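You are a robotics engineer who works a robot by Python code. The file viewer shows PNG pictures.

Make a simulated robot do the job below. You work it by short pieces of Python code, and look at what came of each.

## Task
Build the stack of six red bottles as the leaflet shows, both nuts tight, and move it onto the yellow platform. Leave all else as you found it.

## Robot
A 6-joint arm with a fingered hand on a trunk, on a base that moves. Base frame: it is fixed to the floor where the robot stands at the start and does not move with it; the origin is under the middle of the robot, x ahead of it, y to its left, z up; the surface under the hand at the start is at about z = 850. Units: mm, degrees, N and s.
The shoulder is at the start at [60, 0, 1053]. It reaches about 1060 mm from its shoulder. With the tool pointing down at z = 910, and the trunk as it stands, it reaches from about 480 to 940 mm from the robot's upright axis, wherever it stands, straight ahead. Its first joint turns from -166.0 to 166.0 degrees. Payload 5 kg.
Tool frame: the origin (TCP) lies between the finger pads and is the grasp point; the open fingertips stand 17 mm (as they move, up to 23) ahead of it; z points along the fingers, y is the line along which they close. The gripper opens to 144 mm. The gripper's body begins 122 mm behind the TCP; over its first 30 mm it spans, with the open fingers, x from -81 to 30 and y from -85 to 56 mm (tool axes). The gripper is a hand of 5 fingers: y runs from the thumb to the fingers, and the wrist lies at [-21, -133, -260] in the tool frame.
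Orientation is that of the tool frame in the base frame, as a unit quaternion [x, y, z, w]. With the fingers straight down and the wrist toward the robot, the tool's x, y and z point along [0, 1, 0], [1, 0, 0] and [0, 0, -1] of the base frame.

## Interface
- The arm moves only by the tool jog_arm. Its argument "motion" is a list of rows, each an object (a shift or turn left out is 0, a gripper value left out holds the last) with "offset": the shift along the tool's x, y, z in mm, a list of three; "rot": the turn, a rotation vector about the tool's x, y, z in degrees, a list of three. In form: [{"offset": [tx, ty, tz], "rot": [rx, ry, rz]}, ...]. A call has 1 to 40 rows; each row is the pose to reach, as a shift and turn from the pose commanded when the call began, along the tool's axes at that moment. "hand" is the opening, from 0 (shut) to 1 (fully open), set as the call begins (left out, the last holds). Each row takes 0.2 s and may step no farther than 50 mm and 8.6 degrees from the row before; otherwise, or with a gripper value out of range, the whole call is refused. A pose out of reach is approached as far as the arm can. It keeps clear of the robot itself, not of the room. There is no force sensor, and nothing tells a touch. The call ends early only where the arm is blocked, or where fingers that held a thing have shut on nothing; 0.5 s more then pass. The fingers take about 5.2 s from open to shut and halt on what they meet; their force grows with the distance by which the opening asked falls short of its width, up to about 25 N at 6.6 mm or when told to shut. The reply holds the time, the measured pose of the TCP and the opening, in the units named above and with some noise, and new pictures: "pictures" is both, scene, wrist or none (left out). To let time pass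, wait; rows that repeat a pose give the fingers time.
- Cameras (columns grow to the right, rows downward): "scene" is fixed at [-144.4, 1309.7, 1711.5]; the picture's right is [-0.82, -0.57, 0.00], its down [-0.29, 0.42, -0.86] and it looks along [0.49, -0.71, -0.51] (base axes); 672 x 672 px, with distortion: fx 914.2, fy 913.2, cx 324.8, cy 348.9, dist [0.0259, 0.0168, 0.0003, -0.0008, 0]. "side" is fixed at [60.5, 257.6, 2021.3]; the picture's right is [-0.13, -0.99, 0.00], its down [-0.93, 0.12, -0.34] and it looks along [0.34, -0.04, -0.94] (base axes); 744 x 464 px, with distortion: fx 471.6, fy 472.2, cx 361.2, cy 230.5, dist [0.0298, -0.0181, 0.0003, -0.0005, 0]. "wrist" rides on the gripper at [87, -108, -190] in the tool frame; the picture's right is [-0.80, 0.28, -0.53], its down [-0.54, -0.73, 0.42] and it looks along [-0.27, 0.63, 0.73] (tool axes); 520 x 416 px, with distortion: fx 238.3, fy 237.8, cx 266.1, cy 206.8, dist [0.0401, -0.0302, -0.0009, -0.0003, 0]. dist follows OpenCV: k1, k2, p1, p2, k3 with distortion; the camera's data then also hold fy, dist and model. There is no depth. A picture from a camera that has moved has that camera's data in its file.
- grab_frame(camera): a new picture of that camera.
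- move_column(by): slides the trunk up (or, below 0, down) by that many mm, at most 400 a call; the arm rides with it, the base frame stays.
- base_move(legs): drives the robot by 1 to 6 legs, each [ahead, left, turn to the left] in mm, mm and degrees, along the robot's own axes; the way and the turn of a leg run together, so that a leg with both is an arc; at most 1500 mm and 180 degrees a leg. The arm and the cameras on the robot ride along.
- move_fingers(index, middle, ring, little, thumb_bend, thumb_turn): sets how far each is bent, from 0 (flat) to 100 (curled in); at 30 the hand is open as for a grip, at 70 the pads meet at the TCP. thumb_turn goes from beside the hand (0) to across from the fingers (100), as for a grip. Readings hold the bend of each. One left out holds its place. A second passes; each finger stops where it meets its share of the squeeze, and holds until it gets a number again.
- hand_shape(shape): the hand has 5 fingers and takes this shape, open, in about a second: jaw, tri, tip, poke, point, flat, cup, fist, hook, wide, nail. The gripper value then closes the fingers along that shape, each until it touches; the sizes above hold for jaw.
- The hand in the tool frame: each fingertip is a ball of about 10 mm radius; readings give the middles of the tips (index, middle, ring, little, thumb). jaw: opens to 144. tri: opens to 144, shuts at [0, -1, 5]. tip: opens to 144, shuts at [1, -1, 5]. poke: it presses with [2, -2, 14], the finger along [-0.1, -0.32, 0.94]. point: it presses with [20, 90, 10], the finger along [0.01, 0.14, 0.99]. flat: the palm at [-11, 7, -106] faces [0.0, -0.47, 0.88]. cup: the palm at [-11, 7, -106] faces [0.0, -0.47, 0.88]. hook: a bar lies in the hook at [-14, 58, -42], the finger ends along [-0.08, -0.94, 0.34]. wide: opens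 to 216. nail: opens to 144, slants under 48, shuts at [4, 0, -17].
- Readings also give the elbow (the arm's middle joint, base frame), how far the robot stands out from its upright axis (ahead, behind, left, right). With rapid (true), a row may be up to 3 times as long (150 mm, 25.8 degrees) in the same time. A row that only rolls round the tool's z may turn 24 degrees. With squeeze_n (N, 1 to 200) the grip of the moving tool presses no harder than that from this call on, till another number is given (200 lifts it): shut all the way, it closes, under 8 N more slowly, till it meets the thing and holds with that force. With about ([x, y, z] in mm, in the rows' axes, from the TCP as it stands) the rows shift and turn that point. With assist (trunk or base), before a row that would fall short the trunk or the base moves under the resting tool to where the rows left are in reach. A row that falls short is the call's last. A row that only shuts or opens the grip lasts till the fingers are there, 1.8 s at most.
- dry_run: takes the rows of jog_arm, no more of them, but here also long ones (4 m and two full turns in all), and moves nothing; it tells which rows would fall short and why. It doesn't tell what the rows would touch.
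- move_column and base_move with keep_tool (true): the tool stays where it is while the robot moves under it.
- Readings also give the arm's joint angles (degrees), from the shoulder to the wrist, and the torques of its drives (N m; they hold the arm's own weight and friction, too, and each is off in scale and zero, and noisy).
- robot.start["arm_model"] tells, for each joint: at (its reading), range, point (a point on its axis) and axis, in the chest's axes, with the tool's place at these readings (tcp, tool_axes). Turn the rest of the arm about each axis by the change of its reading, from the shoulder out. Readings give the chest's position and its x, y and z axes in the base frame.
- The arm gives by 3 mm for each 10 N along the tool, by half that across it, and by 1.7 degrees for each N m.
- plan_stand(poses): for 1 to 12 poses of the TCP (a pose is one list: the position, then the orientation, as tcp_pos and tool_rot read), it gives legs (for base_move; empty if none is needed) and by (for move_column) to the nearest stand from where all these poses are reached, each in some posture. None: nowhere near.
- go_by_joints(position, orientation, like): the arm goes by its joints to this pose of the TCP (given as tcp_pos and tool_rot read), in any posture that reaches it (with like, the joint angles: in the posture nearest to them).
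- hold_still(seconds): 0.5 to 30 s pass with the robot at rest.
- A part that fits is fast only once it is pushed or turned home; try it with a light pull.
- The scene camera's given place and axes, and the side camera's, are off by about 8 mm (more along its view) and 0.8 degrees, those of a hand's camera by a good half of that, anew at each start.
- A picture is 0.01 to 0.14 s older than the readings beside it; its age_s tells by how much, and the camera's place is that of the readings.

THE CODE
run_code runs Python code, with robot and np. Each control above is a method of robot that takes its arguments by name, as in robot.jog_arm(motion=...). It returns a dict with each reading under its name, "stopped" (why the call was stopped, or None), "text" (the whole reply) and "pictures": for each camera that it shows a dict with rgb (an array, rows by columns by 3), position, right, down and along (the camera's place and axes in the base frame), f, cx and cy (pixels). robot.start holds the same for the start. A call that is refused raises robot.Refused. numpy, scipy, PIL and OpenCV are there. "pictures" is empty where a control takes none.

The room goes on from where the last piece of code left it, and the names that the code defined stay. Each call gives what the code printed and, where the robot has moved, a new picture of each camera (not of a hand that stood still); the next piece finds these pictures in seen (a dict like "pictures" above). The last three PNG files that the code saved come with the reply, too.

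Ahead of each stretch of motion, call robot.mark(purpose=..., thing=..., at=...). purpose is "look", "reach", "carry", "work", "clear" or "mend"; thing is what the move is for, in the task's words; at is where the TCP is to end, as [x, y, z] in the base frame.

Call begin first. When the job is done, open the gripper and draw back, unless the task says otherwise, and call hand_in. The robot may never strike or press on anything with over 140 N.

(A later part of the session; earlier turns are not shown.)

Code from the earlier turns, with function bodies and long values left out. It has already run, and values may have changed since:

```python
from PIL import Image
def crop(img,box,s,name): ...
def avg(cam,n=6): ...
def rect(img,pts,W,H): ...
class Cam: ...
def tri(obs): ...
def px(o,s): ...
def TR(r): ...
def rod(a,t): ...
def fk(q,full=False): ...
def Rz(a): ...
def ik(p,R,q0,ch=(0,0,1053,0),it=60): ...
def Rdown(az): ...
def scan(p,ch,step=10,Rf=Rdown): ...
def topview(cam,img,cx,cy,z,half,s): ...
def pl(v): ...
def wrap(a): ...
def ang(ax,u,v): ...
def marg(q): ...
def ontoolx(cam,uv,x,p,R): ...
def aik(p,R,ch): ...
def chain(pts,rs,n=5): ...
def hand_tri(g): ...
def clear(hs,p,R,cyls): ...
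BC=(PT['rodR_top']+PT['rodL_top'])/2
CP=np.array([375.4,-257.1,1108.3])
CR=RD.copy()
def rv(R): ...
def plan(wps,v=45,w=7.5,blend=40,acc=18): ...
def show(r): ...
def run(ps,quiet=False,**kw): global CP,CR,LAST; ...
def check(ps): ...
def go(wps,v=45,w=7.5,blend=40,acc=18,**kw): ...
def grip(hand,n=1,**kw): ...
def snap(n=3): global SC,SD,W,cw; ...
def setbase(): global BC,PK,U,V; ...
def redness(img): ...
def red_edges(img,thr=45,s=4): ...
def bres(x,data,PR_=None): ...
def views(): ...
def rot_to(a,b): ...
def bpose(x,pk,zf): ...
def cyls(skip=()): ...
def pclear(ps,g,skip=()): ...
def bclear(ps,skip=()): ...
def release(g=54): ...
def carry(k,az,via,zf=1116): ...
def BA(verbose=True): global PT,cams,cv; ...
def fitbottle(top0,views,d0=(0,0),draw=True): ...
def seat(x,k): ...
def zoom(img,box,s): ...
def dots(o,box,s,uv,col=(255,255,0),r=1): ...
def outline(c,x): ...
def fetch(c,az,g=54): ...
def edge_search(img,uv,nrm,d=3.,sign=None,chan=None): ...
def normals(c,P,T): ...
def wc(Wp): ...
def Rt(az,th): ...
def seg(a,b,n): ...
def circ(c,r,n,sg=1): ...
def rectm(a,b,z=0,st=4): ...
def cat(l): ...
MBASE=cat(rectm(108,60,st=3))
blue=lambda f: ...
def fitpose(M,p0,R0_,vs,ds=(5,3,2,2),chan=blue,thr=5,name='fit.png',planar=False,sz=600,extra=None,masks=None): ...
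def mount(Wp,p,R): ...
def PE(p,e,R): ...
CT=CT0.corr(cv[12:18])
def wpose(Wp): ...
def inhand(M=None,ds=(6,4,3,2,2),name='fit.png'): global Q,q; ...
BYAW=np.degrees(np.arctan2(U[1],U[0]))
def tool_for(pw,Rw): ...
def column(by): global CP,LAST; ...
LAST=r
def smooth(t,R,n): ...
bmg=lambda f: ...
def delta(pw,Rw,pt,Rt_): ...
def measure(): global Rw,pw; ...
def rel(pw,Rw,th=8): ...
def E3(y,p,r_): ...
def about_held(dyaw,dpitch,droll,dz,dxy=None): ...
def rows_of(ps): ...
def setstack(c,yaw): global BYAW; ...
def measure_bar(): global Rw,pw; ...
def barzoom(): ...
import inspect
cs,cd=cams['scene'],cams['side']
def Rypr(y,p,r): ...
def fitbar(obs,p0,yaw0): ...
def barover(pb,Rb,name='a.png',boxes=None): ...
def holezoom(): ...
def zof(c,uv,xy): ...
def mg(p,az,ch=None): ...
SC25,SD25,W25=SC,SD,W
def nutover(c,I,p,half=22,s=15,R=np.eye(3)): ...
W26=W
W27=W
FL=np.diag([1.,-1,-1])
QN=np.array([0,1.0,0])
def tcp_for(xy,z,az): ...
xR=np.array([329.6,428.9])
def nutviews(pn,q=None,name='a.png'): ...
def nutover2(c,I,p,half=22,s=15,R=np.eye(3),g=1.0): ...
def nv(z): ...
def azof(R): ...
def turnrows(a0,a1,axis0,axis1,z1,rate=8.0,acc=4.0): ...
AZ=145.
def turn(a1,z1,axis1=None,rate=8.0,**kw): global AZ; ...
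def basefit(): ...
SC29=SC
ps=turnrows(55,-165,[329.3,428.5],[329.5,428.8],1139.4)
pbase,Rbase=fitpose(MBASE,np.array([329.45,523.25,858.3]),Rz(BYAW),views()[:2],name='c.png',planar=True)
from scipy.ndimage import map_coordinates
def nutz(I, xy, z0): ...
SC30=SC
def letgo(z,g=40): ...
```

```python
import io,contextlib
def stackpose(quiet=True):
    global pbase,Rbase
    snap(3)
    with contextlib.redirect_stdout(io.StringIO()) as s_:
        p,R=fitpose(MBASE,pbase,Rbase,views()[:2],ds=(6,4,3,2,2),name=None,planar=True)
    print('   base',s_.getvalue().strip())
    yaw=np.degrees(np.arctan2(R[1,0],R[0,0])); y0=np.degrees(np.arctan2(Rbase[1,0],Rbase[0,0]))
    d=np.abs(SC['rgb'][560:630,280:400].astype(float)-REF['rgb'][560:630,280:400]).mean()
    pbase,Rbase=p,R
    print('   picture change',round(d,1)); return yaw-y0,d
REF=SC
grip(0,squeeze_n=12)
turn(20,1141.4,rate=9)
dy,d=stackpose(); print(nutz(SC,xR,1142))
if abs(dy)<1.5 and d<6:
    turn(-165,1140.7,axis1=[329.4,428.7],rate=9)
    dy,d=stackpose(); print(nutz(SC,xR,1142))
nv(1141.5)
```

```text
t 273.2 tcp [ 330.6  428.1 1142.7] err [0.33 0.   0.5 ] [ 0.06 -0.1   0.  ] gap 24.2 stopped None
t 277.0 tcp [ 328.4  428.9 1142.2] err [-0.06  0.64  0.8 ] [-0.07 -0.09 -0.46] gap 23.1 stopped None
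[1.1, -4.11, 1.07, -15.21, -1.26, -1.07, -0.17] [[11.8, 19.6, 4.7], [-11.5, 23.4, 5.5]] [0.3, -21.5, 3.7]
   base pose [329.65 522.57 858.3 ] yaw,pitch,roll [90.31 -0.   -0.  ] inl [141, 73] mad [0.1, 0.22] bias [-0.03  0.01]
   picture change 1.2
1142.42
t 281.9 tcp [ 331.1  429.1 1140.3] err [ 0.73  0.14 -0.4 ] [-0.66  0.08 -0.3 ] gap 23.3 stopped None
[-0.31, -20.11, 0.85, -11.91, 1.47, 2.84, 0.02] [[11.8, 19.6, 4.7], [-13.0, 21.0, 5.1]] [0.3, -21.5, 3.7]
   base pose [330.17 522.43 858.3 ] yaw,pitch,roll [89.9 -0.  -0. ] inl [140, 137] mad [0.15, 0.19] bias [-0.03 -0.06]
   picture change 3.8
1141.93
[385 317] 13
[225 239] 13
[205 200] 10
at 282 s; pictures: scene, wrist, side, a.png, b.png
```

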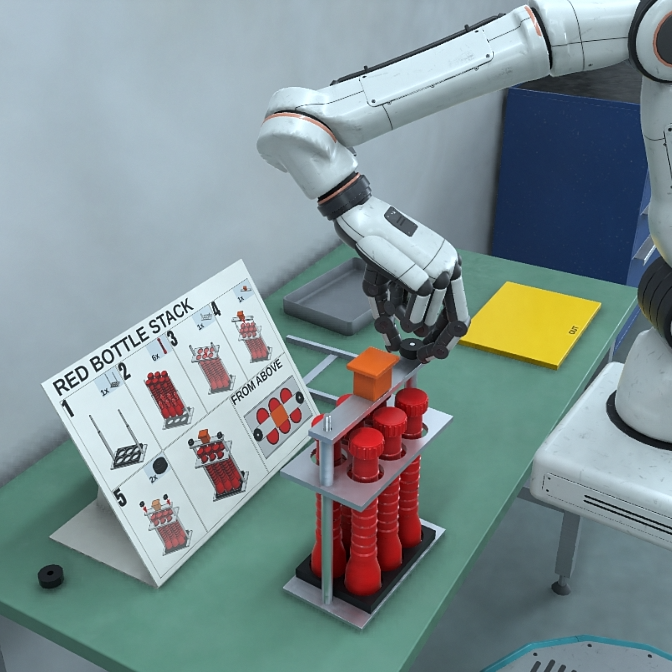

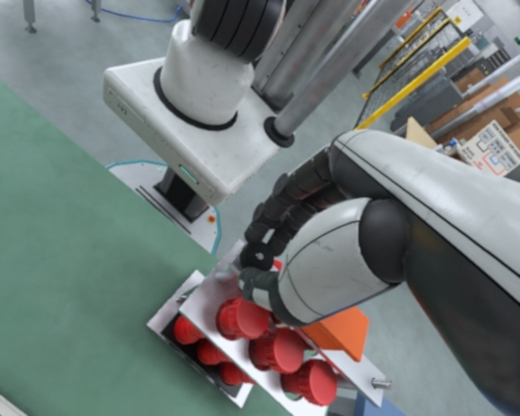

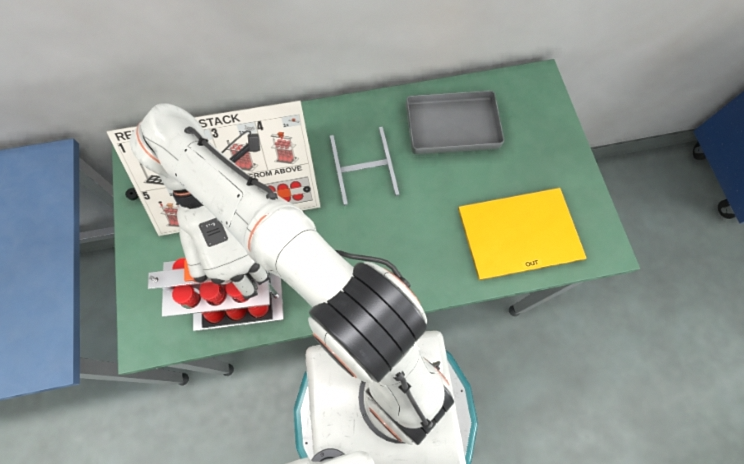

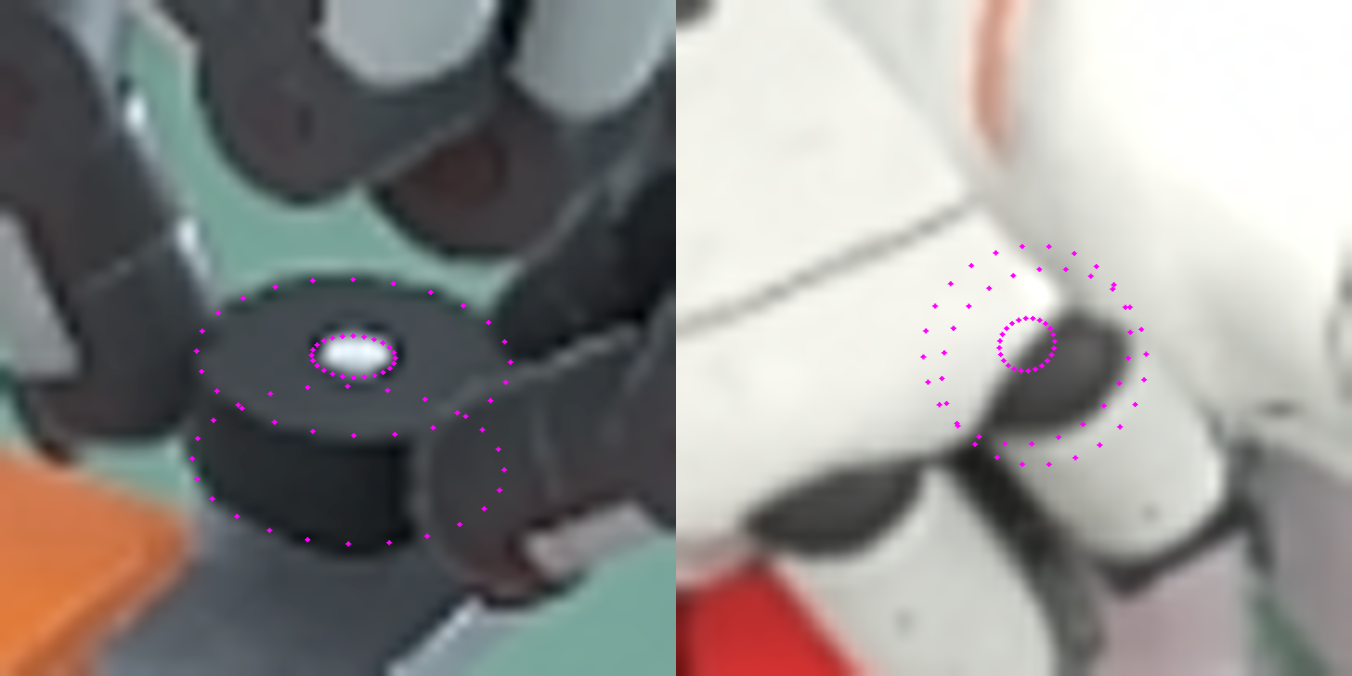

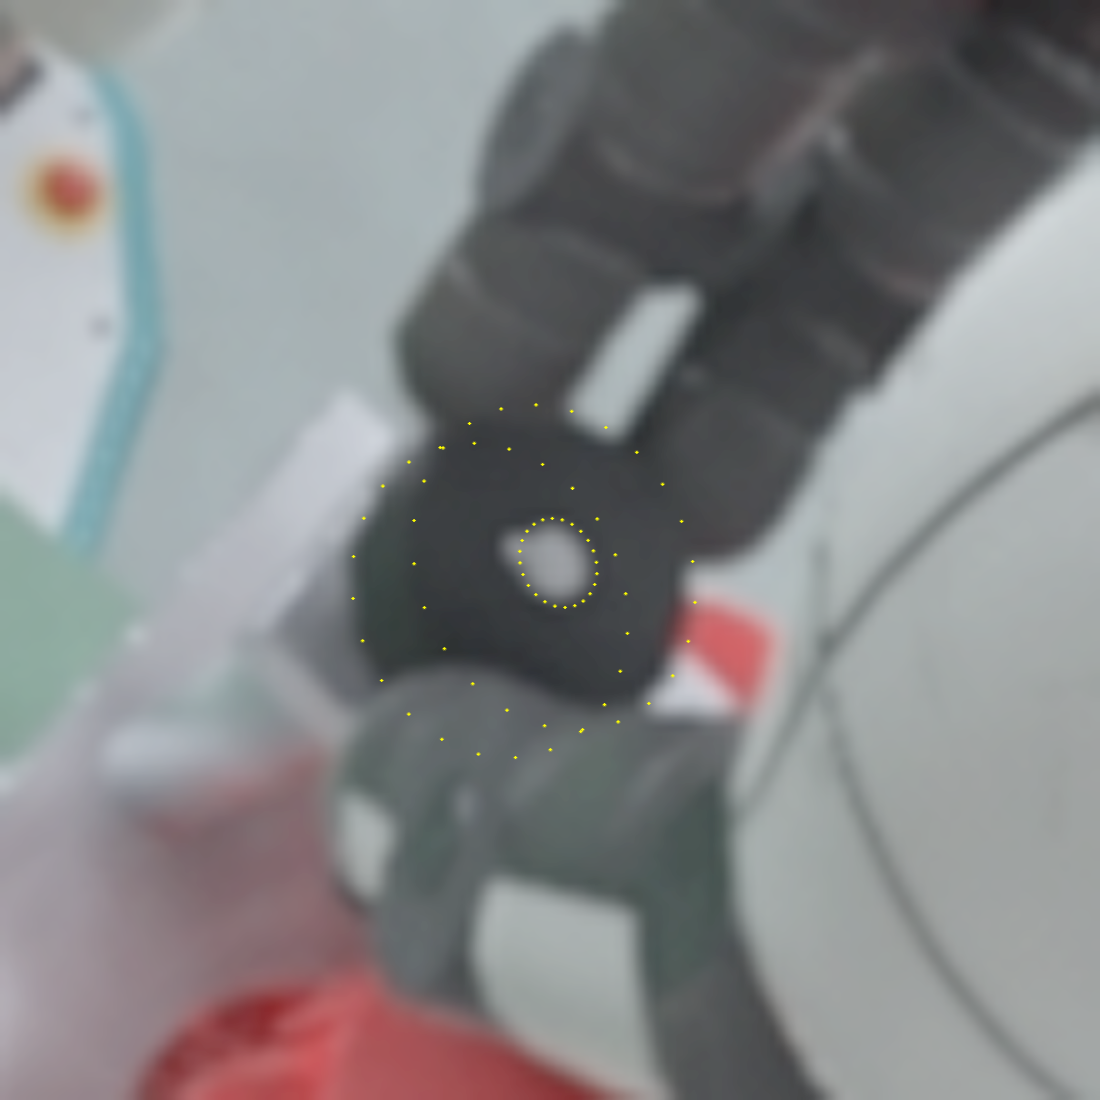

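```python
letgo(1140.8)
stackpose(); snap(8); SC31=SC; print(nutz(SC,xR,1142))
turn(150,1141.3,axis1=[329.4,428.5],rate=14)
snap(8); SC32=SC
def big(I,b=(392,328,432,368),s=18,g=.6): return (255*(zoom(I['rgb'],b,s)/255.)**g).astype(np.uint8)
Image.fromarray(np.vstack([np.hstack([big(SC29),big(SC30)]),np.hstack([big(SC31),big(SC32)])])).save('a.png')
Image.fromarray(nutover(CT,W,np.array([0,1.2,-1.3]),55,10,FL)).save('b.png')
```

```text
base pose [330.17 522.43 858.3 ] yaw,pitch,roll [89.91 -0.   -0.  ] inl [139, 137] mad [0.15, 0.18] bias [-0.03 -0.05]
   picture change 3.8
1141.77
t 289.3 tcp [ 332.3  429.4 1141.4] err [2.03 1.4  0.1 ] [ 0.17 -0.3   0.  ] gap 40.7 stopped None
[0.32, -16.89, 0.46, -13.53, 1.63, 2.07, 0.01] [[13.4, 30.0, 4.9], [-12.5, 30.4, 6.5]] [-0.2, -32.4, 4.1]
[205 200] 10
at 289 s; pictures: scene, wrist, side, a.png, b.png
```

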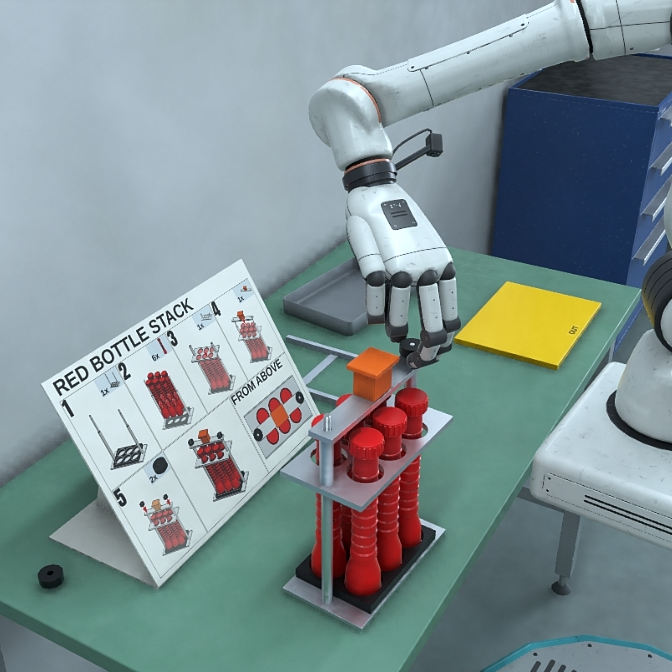

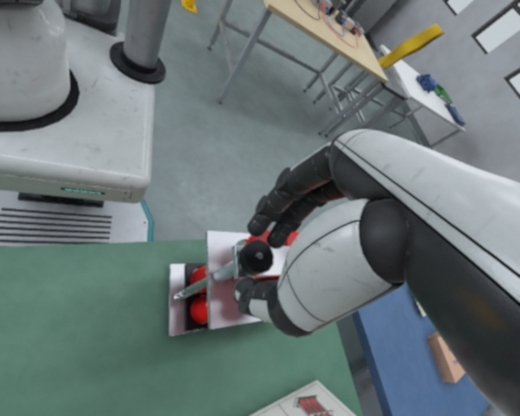

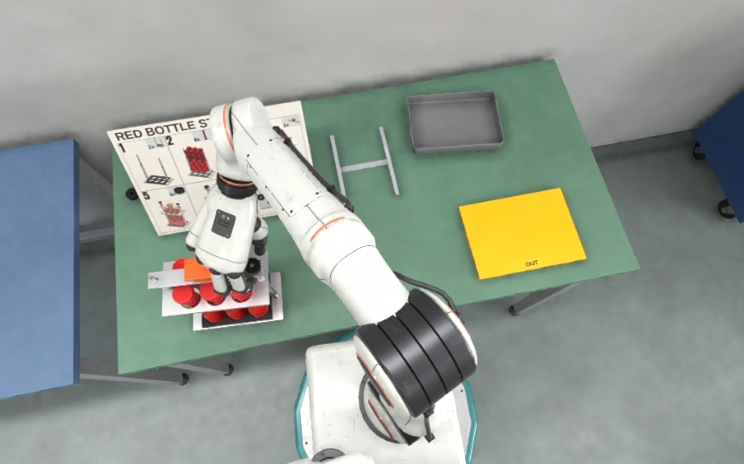

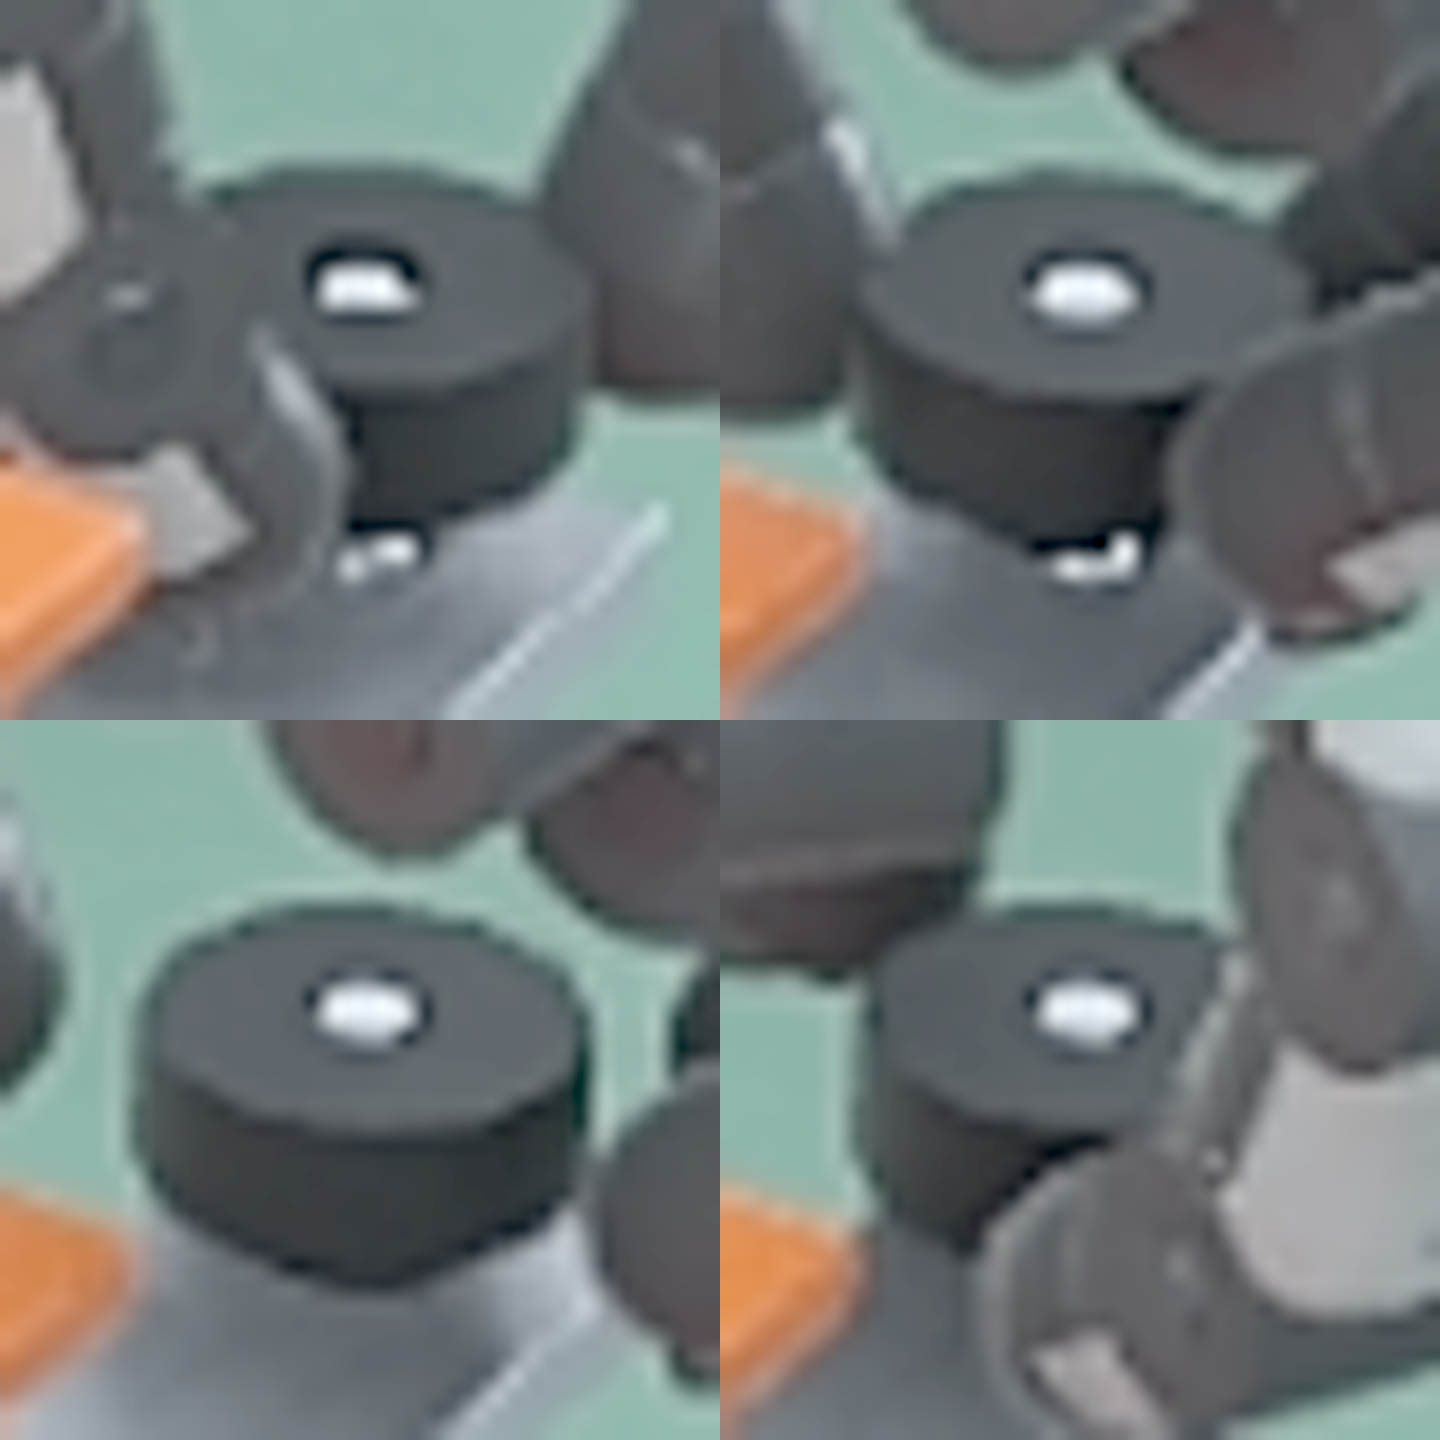

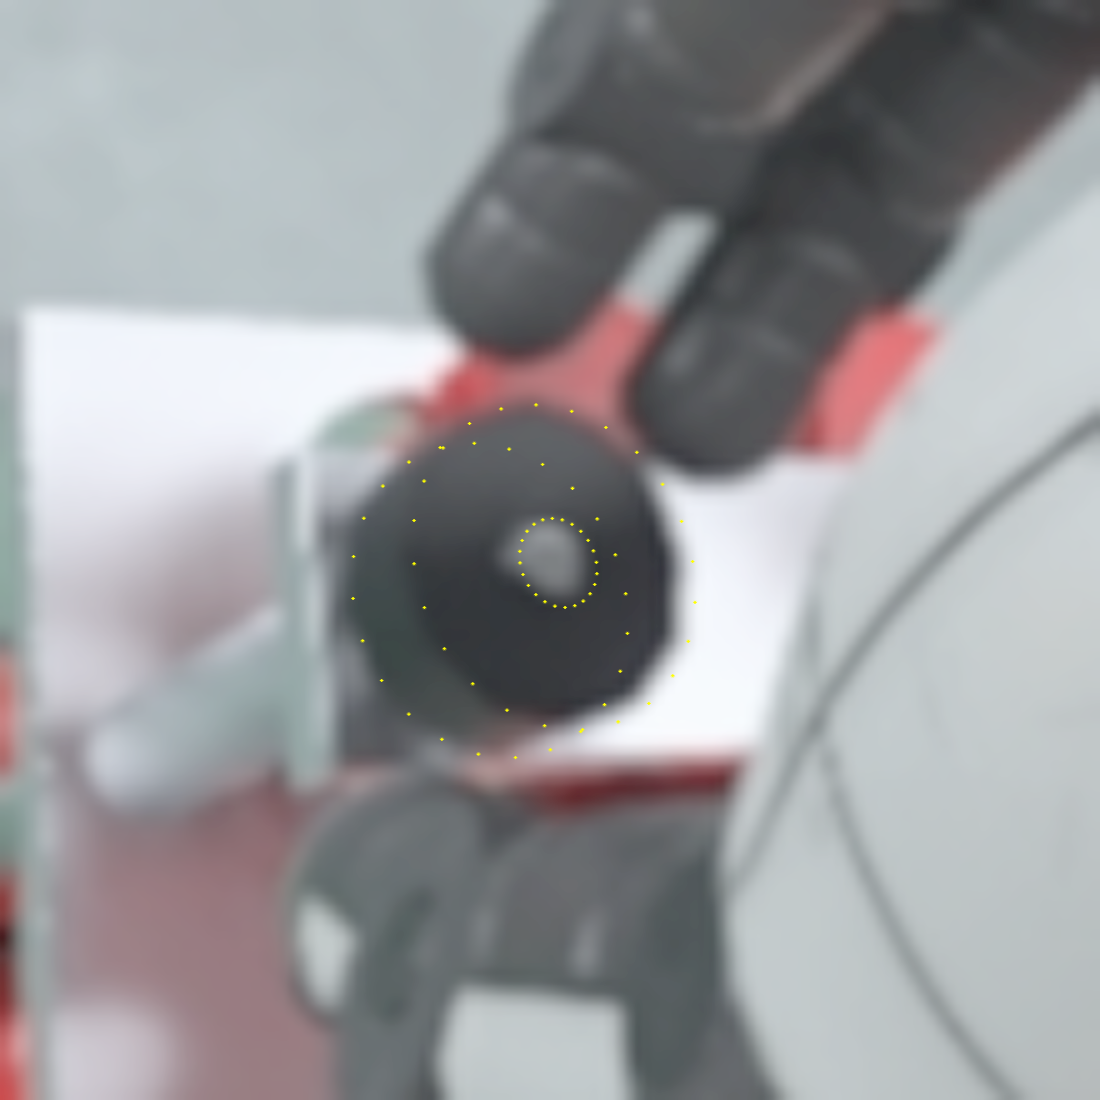

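```python
xR=np.array([329.6,428.2])
p_,R_=tcp_for([329.1,427.8],1141.2,150)
run([(p_,R_)],hand=0,squeeze_n=20,quiet=True)
if LAST['finger_gap']>26: grip(0)
show(LAST); REF=SC
for a1 in (100,55,10,-35,-80,-125,-165):
    ax=[329.4,428.0]
    turn(a1,CP[2]-(AZ-a1)/360*1.25-(.8 if a1==100 else 0),axis1=ax,rate=9)
    dy,d=stackpose(); REF=SC; print('   nut',nutz(SC,xR,1141))
    if abs(dy)>1.2 or d>8: break
Image.fromarray(big(SC)).save('a.png')
Image.fromarray(nutover(CT,W,np.array([0,1.2,-1.3]),55,10,FL)).save('b.png')
```

```text
t 291.0 tcp [ 329.5  427.  1139.8] err [-0.47 -0.3  -1.4 ] [ 0.06 -0.1  -0.16] gap 22.2 stopped None
t 293.1 tcp [ 329.4  426.3 1140.4] err [-0.17 -0.72  0.17] [0.22 0.13 0.1 ] gap 20.5 stopped None
[1.3, -11.2, 0.86, -15.5, 1.9, 0.74, -0.03] [[12.6, 19.3, 5.6], [-12.1, 21.7, 5.8]] [-0.1, -21.6, 4.2]
   base pose [330.12 522.45 858.3 ] yaw,pitch,roll [89.9 -0.  -0. ] inl [139, 160] mad [0.13, 0.19] bias [-0.09 -0.09]
   picture change 1.8
   nut 1137.6
t 295.0 tcp [ 326.7  427.6 1140.1] err [-2.13  0.42  0.03] [-0.07  0.14 -0.28] gap 21.5 stopped None
[1.76, -6.24, 0.62, -17.2, 0.44, -1.88, -0.15] [[12.6, 19.3, 5.6], [-13.4, 21.7, 4.8]] [0.4, -20.6, 4.6]
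   base pose [330.16 522.41 858.3 ] yaw,pitch,roll [89.91 -0.   -0.  ] inl [140, 154] mad [0.12, 0.2] bias [-0.07 -0.11]
   picture change 0.9
   nut 1141.33
t 296.9 tcp [ 327.6  429.8 1140.5] err [-0.82  1.97  0.59] [ 0.1  -0.24  0.07] gap 21.4 stopped None
[2.3, -5.6, 0.53, -15.3, -2.06, -0.71, -0.29] [[12.6, 19.3, 5.6], [-13.4, 21.7, 4.8]] [0.4, -20.6, 4.6]
   base pose [330.18 522.25 858.3 ] yaw,pitch,roll [89.93 -0.   -0.  ] inl [139, 73] mad [0.13, 0.33] bias [-0.03 -0.09]
   picture change 1.1
   nut 1141.08
t 298.9 tcp [ 329.4  429.2 1140.2] err [0.82 0.63 0.44] [-0.05  0.1  -0.08] gap 20.6 stopped None
[0.08, -11.9, 0.76, -12.83, -2.08, 0.5, 0.0] [[12.6, 19.3, 5.6], [-12.2, 21.6, 4.7]] [-0.5, -22.0, 4.4]
   base pose [331.19 521.64 858.3 ] yaw,pitch,roll [89.34 -0.   -0.  ] inl [143, 53] mad [0.14, 0.42] bias [-0.03 -0.22]
   picture change 5.7
   nut 1138.65
t 300.8 tcp [ 330.2  429.5 1139.2] err [ 0.97  0.52 -0.4 ] [-0.34 -0.03 -0.24] gap 19.8 stopped None
[0.91, -15.87, 0.63, -11.59, -0.65, 1.3, -0.21] [[12.6, 19.3, 5.6], [-13.3, 22.6, 4.8]] [-0.5, -21.3, 4.3]
   base pose [331.21 521.67 858.3 ] yaw,pitch,roll [89.33 -0.   -0.  ] inl [139, 55] mad [0.15, 0.25] bias [-0.01  0.04]
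   picture change 1.2
   nut 1139.42
t 302.7 tcp [ 331.4  428.7 1138.9] err [ 1.43 -0.12 -0.55] [-0.25 -0.04 -0.38] gap 19.8 stopped None
[0.32, -17.98, 0.78, -11.3, 0.78, 2.07, -0.16] [[12.0, 18.3, 5.9], [-13.3, 22.6, 4.8]] [-0.1, -21.8, 4.2]
   base pose [331.2  521.66 858.3 ] yaw,pitch,roll [89.3 -0.  -0. ] inl [137, 99] mad [0.14, 0.11] bias [-0.02  0.01]
   picture change 1.8
   nut 1140.52
t 304.3 tcp [ 331.1  428.4 1140.3] err [0.73 0.14 0.99] [-0.48 -0.06 -0.3 ] gap 19.6 stopped None
[-1.06, -19.73, 0.98, -11.73, 1.74, 2.78, -0.06] [[12.0, 18.3, 5.9], [-13.3, 22.6, 4.8]] [-0.1, -21.8, 4.2]
   base pose [331.09 521.79 858.3 ] yaw,pitch,roll [89.31 -0.   -0.  ] inl [140, 136] mad [0.14, 0.17] bias [-0.09 -0.09]
   picture change 1.0
   nut 1140.46
[205 200] 10
at 304 s; pictures: scene, wrist, side, a.png, b.png
```

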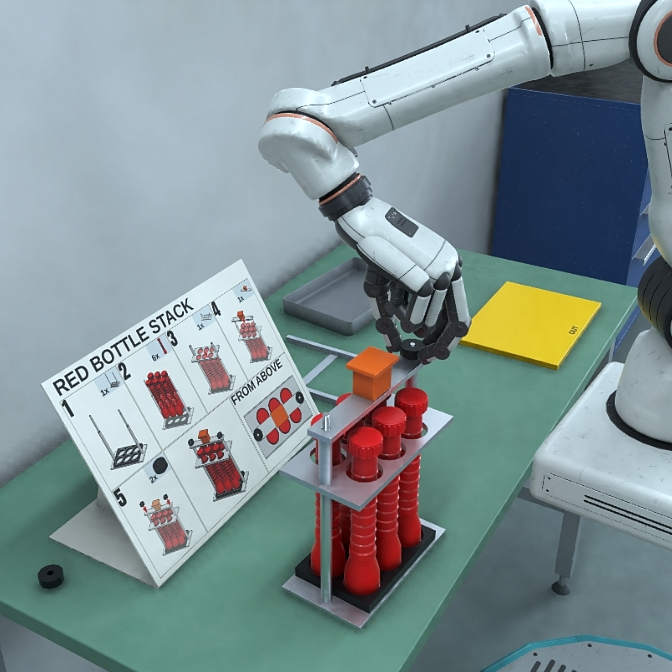

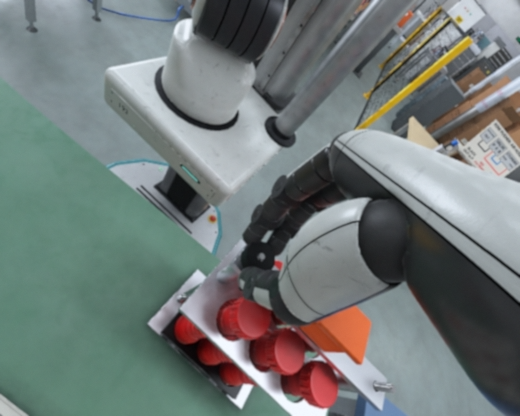

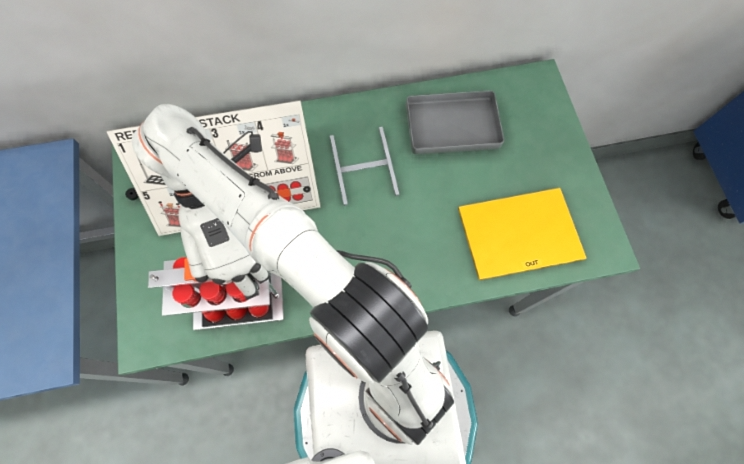

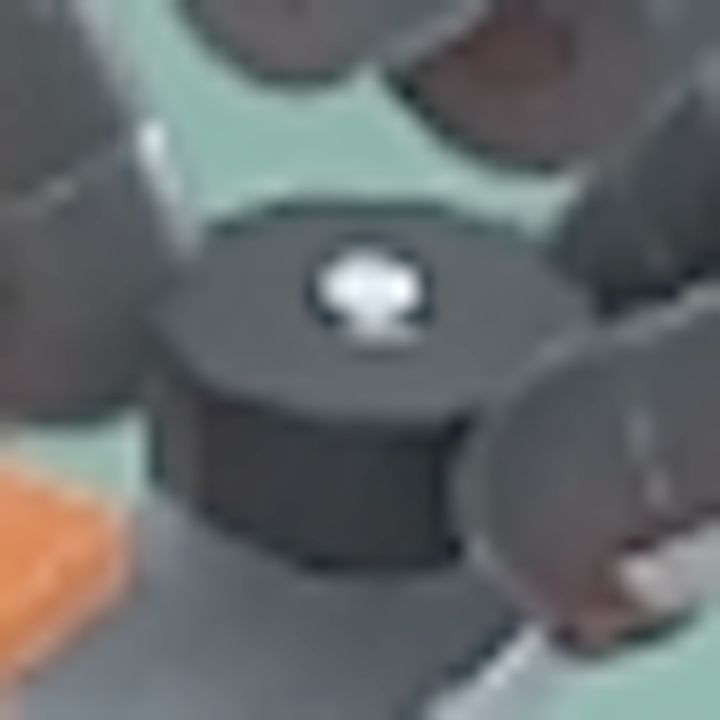

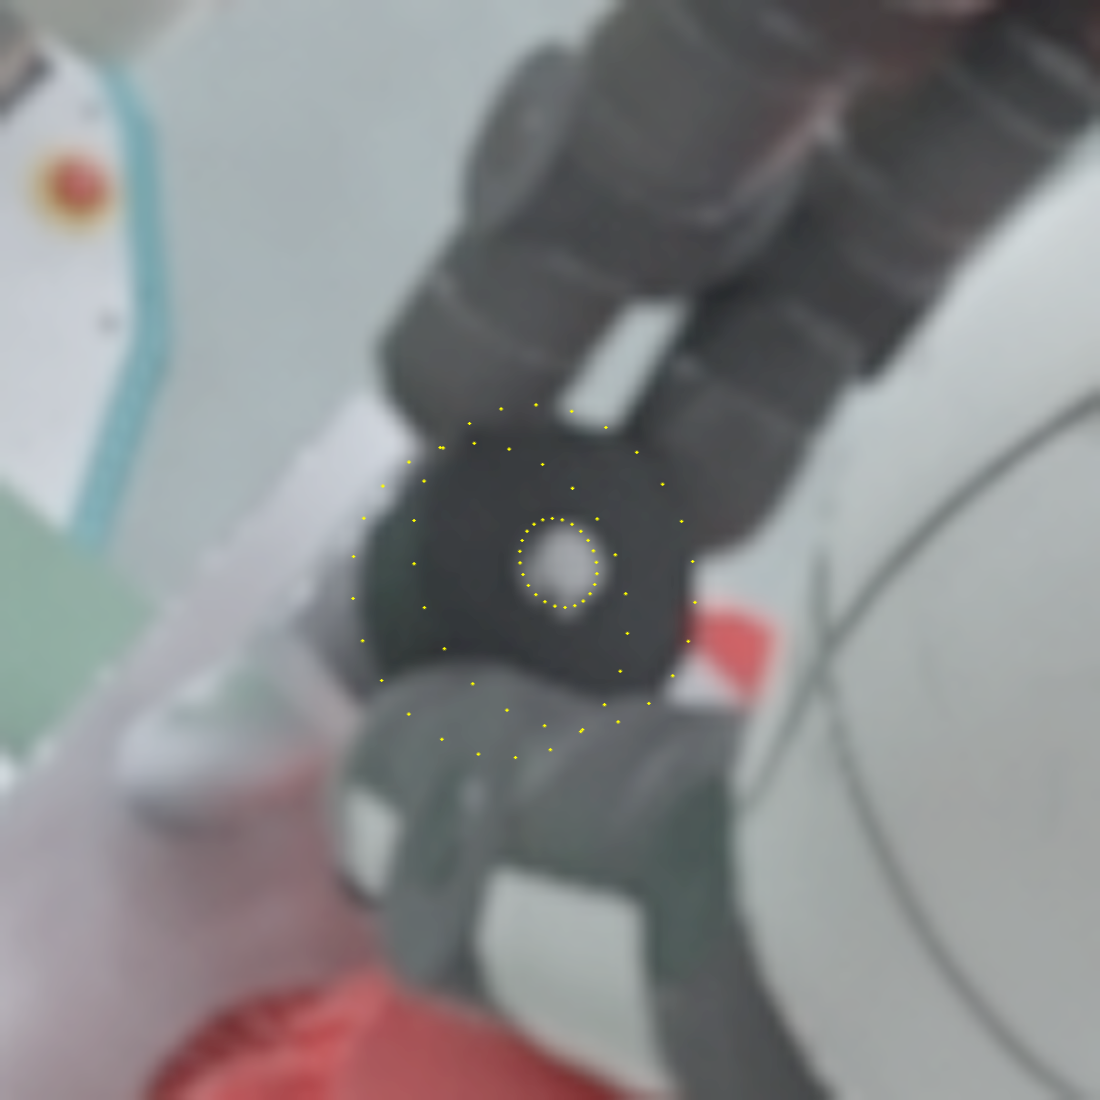

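```python
letgo(1139.8)
stackpose(); snap(8); SC33=SC; print(nutz(SC,xR,1141))
def rods():
    c=pbase[:2]-.3; u=Rbase[:2,0]; return c+94*u,c-94*u
print(rods())
turn(150,1140.0,axis1=[329.0,427.4],rate=14)
grip(0,squeeze_n=22); stackpose(); REF=SC
for a1 in (115,85,55,25,-5,-35,-65,-95,-130,-165):
    turn(a1,CP[2]-(AZ-a1)/360*1.25-(1 if a1==115 else 0),axis1=[329.4,427.5],rate=9)
    dy,d=stackpose(); REF=SC; print('   az',a1,'nut',nutz(SC,xR,1140))
    if abs(dy)>1.2 or d>9: break
Image.fromarray(big(SC)).save('a.png')
Image.fromarray(nutover(CT,W,np.array([0,1.2,-1.3]),55,10,FL)).save('b.png')
```

```text
base pose [331.09 521.8  858.3 ] yaw,pitch,roll [89.3 -0.  -0. ] inl [140, 134] mad [0.15, 0.17] bias [-0.09 -0.08]
   picture change 0.7
1140.46
(array([331.9, 615.5]), array([329.6, 427.5]))
t 311.7 tcp [ 330.7  426.3 1139.1] err [ 0.83 -0.6  -0.9 ] [-0.16  0.04  0.1 ] gap 40.0 stopped None
[0.75, -16.38, 0.83, -13.25, 1.67, 2.24, 0.01] [[12.1, 29.2, 6.0], [-13.3, 29.8, 5.2]] [0.2, -32.4, 4.1]
t 313.4 tcp [ 330.6  427.5 1138.5] err [ 0.73  0.6  -1.5 ] [-0.27  0.24 -0.16] gap 21.5 stopped None
   base pose [331.02 521.86 858.3 ] yaw,pitch,roll [89.32 -0.   -0.  ] inl [134, 156] mad [0.14, 0.18] bias [-0.13 -0.12]
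   picture change 1.5
t 315.2 tcp [ 330.3  427.1 1138.2] err [ 0.48  0.51 -0.68] [ 0.    0.   -0.04] gap 21.1 stopped None
[0.29, -12.54, 0.3, -13.61, 1.6, 0.84, -0.07] [[12.7, 18.2, 5.6], [-11.5, 21.0, 5.1]] [-0.4, -22.7, 3.9]
   base pose [331.01 521.84 858.3 ] yaw,pitch,roll [89.32 -0.   -0.  ] inl [133, 164] mad [0.15, 0.19] bias [-0.12 -0.13]
   picture change 0.9
   az 115 nut 1138.27
t 316.9 tcp [ 328.8  426.6 1138.8] err [-0.51  0.1   0.03] [-0.12 -0.11 -0.27] gap 19.8 stopped None
[1.42, -7.24, 0.85, -13.93, 1.16, 0.27, -0.03] [[12.4, 18.1, 6.2], [-13.0, 21.2, 5.2]] [-0.4, -22.7, 3.9]
   base pose [330.97 521.82 858.3 ] yaw,pitch,roll [89.29 -0.   -0.  ] inl [133, 160] mad [0.15, 0.21] bias [-0.14 -0.15]
   picture change 0.8
   az 85 nut 1136.25
t 318.5 tcp [ 328.4  426.7 1138.4] err [-0.43  0.02 -0.27] [ 0.21  0.29 -0.17] gap 20.4 stopped None
[0.88, -5.65, 0.9, -14.9, 0.59, -1.09, -0.03] [[13.9, 18.4, 5.7], [-13.0, 21.2, 5.2]] [-0.1, -20.8, 4.7]
   base pose [331.02 521.79 858.3 ] yaw,pitch,roll [89.31 -0.   -0.  ] inl [134, 162] mad [0.14, 0.19] bias [-0.12 -0.15]
   picture change 1.2
   az 55 nut 1140.42
t 320.2 tcp [ 329.1  427.4 1138.3] err [ 0.61  0.32 -0.27] [ 0.04 -0.16 -0.35] gap 20.1 stopped None
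[1.25, -5.0, 1.13, -15.53, -0.97, -1.26, -0.09] [[12.4, 18.9, 7.0], [-13.0, 21.2, 5.2]] [-0.1, -20.8, 4.7]
   base pose [331.04 521.75 858.3 ] yaw,pitch,roll [89.34 -0.   -0.  ] inl [133, 75] mad [0.12, 0.31] bias [-0.11 -0.09]
   picture change 0.9
   az 25 nut 1140.26
t 321.7 tcp [ 328.8  429.5 1137.8] err [ 0.4   1.91 -0.66] [-0.01 -0.16 -0.43] gap 20.0 stopped None
[1.4, -6.45, 1.28, -14.42, -1.72, -0.13, -0.2] [[13.1, 18.1, 5.4], [-13.0, 21.2, 5.2]] [-1.1, -21.3, 3.2]
   base pose [331.24 521.67 858.3 ] yaw,pitch,roll [89.31 -0.   -0.  ] inl [140, 52] mad [0.13, 0.32] bias [-0.03 -0.15]
   picture change 1.2
   az -5 nut 1140.66
t 323.2 tcp [ 329.1  429.9 1140.3] err [0.52 1.83 1.94] [-0.15  0.05 -0.23] gap 21.2 stopped None
[0.92, -11.22, 0.84, -14.36, -1.92, 0.41, -0.19] [[11.9, 19.1, 5.1], [-13.0, 21.2, 5.2]] [0.0, -22.2, 3.7]
   base pose [331.23 521.55 858.3 ] yaw,pitch,roll [89.26 -0.   -0.  ] inl [141, 50] mad [0.14, 0.31] bias [-0.04 -0.27]
   picture change 1.5
   az -35 nut 1137.15
t 324.6 tcp [ 329.4  429.6 1140.4] err [0.42 1.19 2.15] [-0.36  0.04 -0.29] gap 20.1 stopped None
[1.09, -15.72, 0.74, -12.01, -1.11, 1.19, -0.23] [[13.7, 17.6, 6.1], [-12.2, 20.8, 4.8]] [-1.5, -21.8, 4.0]
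   base pose [331.21 521.63 858.3 ] yaw,pitch,roll [89.33 -0.   -0.  ] inl [135, 35] mad [0.11, 0.58] bias [-0.04 -0.09]
   picture change 1.5
   az -65 nut 1137.03
t 326.1 tcp [ 330.2  429.1 1138.3] err [0.71 0.6  0.15] [-0.34  0.01 -0.27] gap 19.8 stopped None
[-0.19, -17.29, 0.81, -11.15, 0.05, 1.41, -0.08] [[13.7, 17.6, 6.1], [-12.2, 20.8, 4.8]] [0.4, -22.1, 4.7]
   base pose [331.28 521.53 858.3 ] yaw,pitch,roll [89.24 -0.   -0.  ] inl [137, 60] mad [0.14, 0.31] bias [-0.01  0.09]
   picture change 1.7
   az -95 nut 1139.13
t 328.0 tcp [ 329.7  428.1 1139.2] err [-0.34 -0.17  1.17] [-0.08 -0.22 -0.24] gap 20.4 stopped None
[1.46, -19.97, 0.16, -11.5, -0.21, 1.5, 0.06] [[13.0, 16.7, 5.9], [-12.2, 20.8, 4.8]] [0.1, -23.4, 3.9]
   base pose [331.18 521.62 858.3 ] yaw,pitch,roll [89.26 -0.   -0.  ] inl [138, 99] mad [0.13, 0.13] bias [-0.06 -0.02]
   picture change 1.5
   az -130 nut 1139.28
t 330.0 tcp [ 330.1  428.  1138.9] err [-0.27  0.24  0.99] [-0.2   0.3   0.11] gap 20.5 stopped None
[0.95, -18.08, 0.87, -12.13, 0.46, 1.48, 0.01] [[13.3, 18.1, 6.6], [-13.6, 20.3, 5.0]] [-0.1, -22.3, 4.1]
   base pose [331.12 521.77 858.3 ] yaw,pitch,roll [89.26 -0.   -0.  ] inl [140, 133] mad [0.15, 0.17] bias [-0.1  -0.08]
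   picture change 1.3
   az -165 nut 1139.22
[205 200] 10
at 330 s; pictures: scene, wrist, side, a.png, b.png
```

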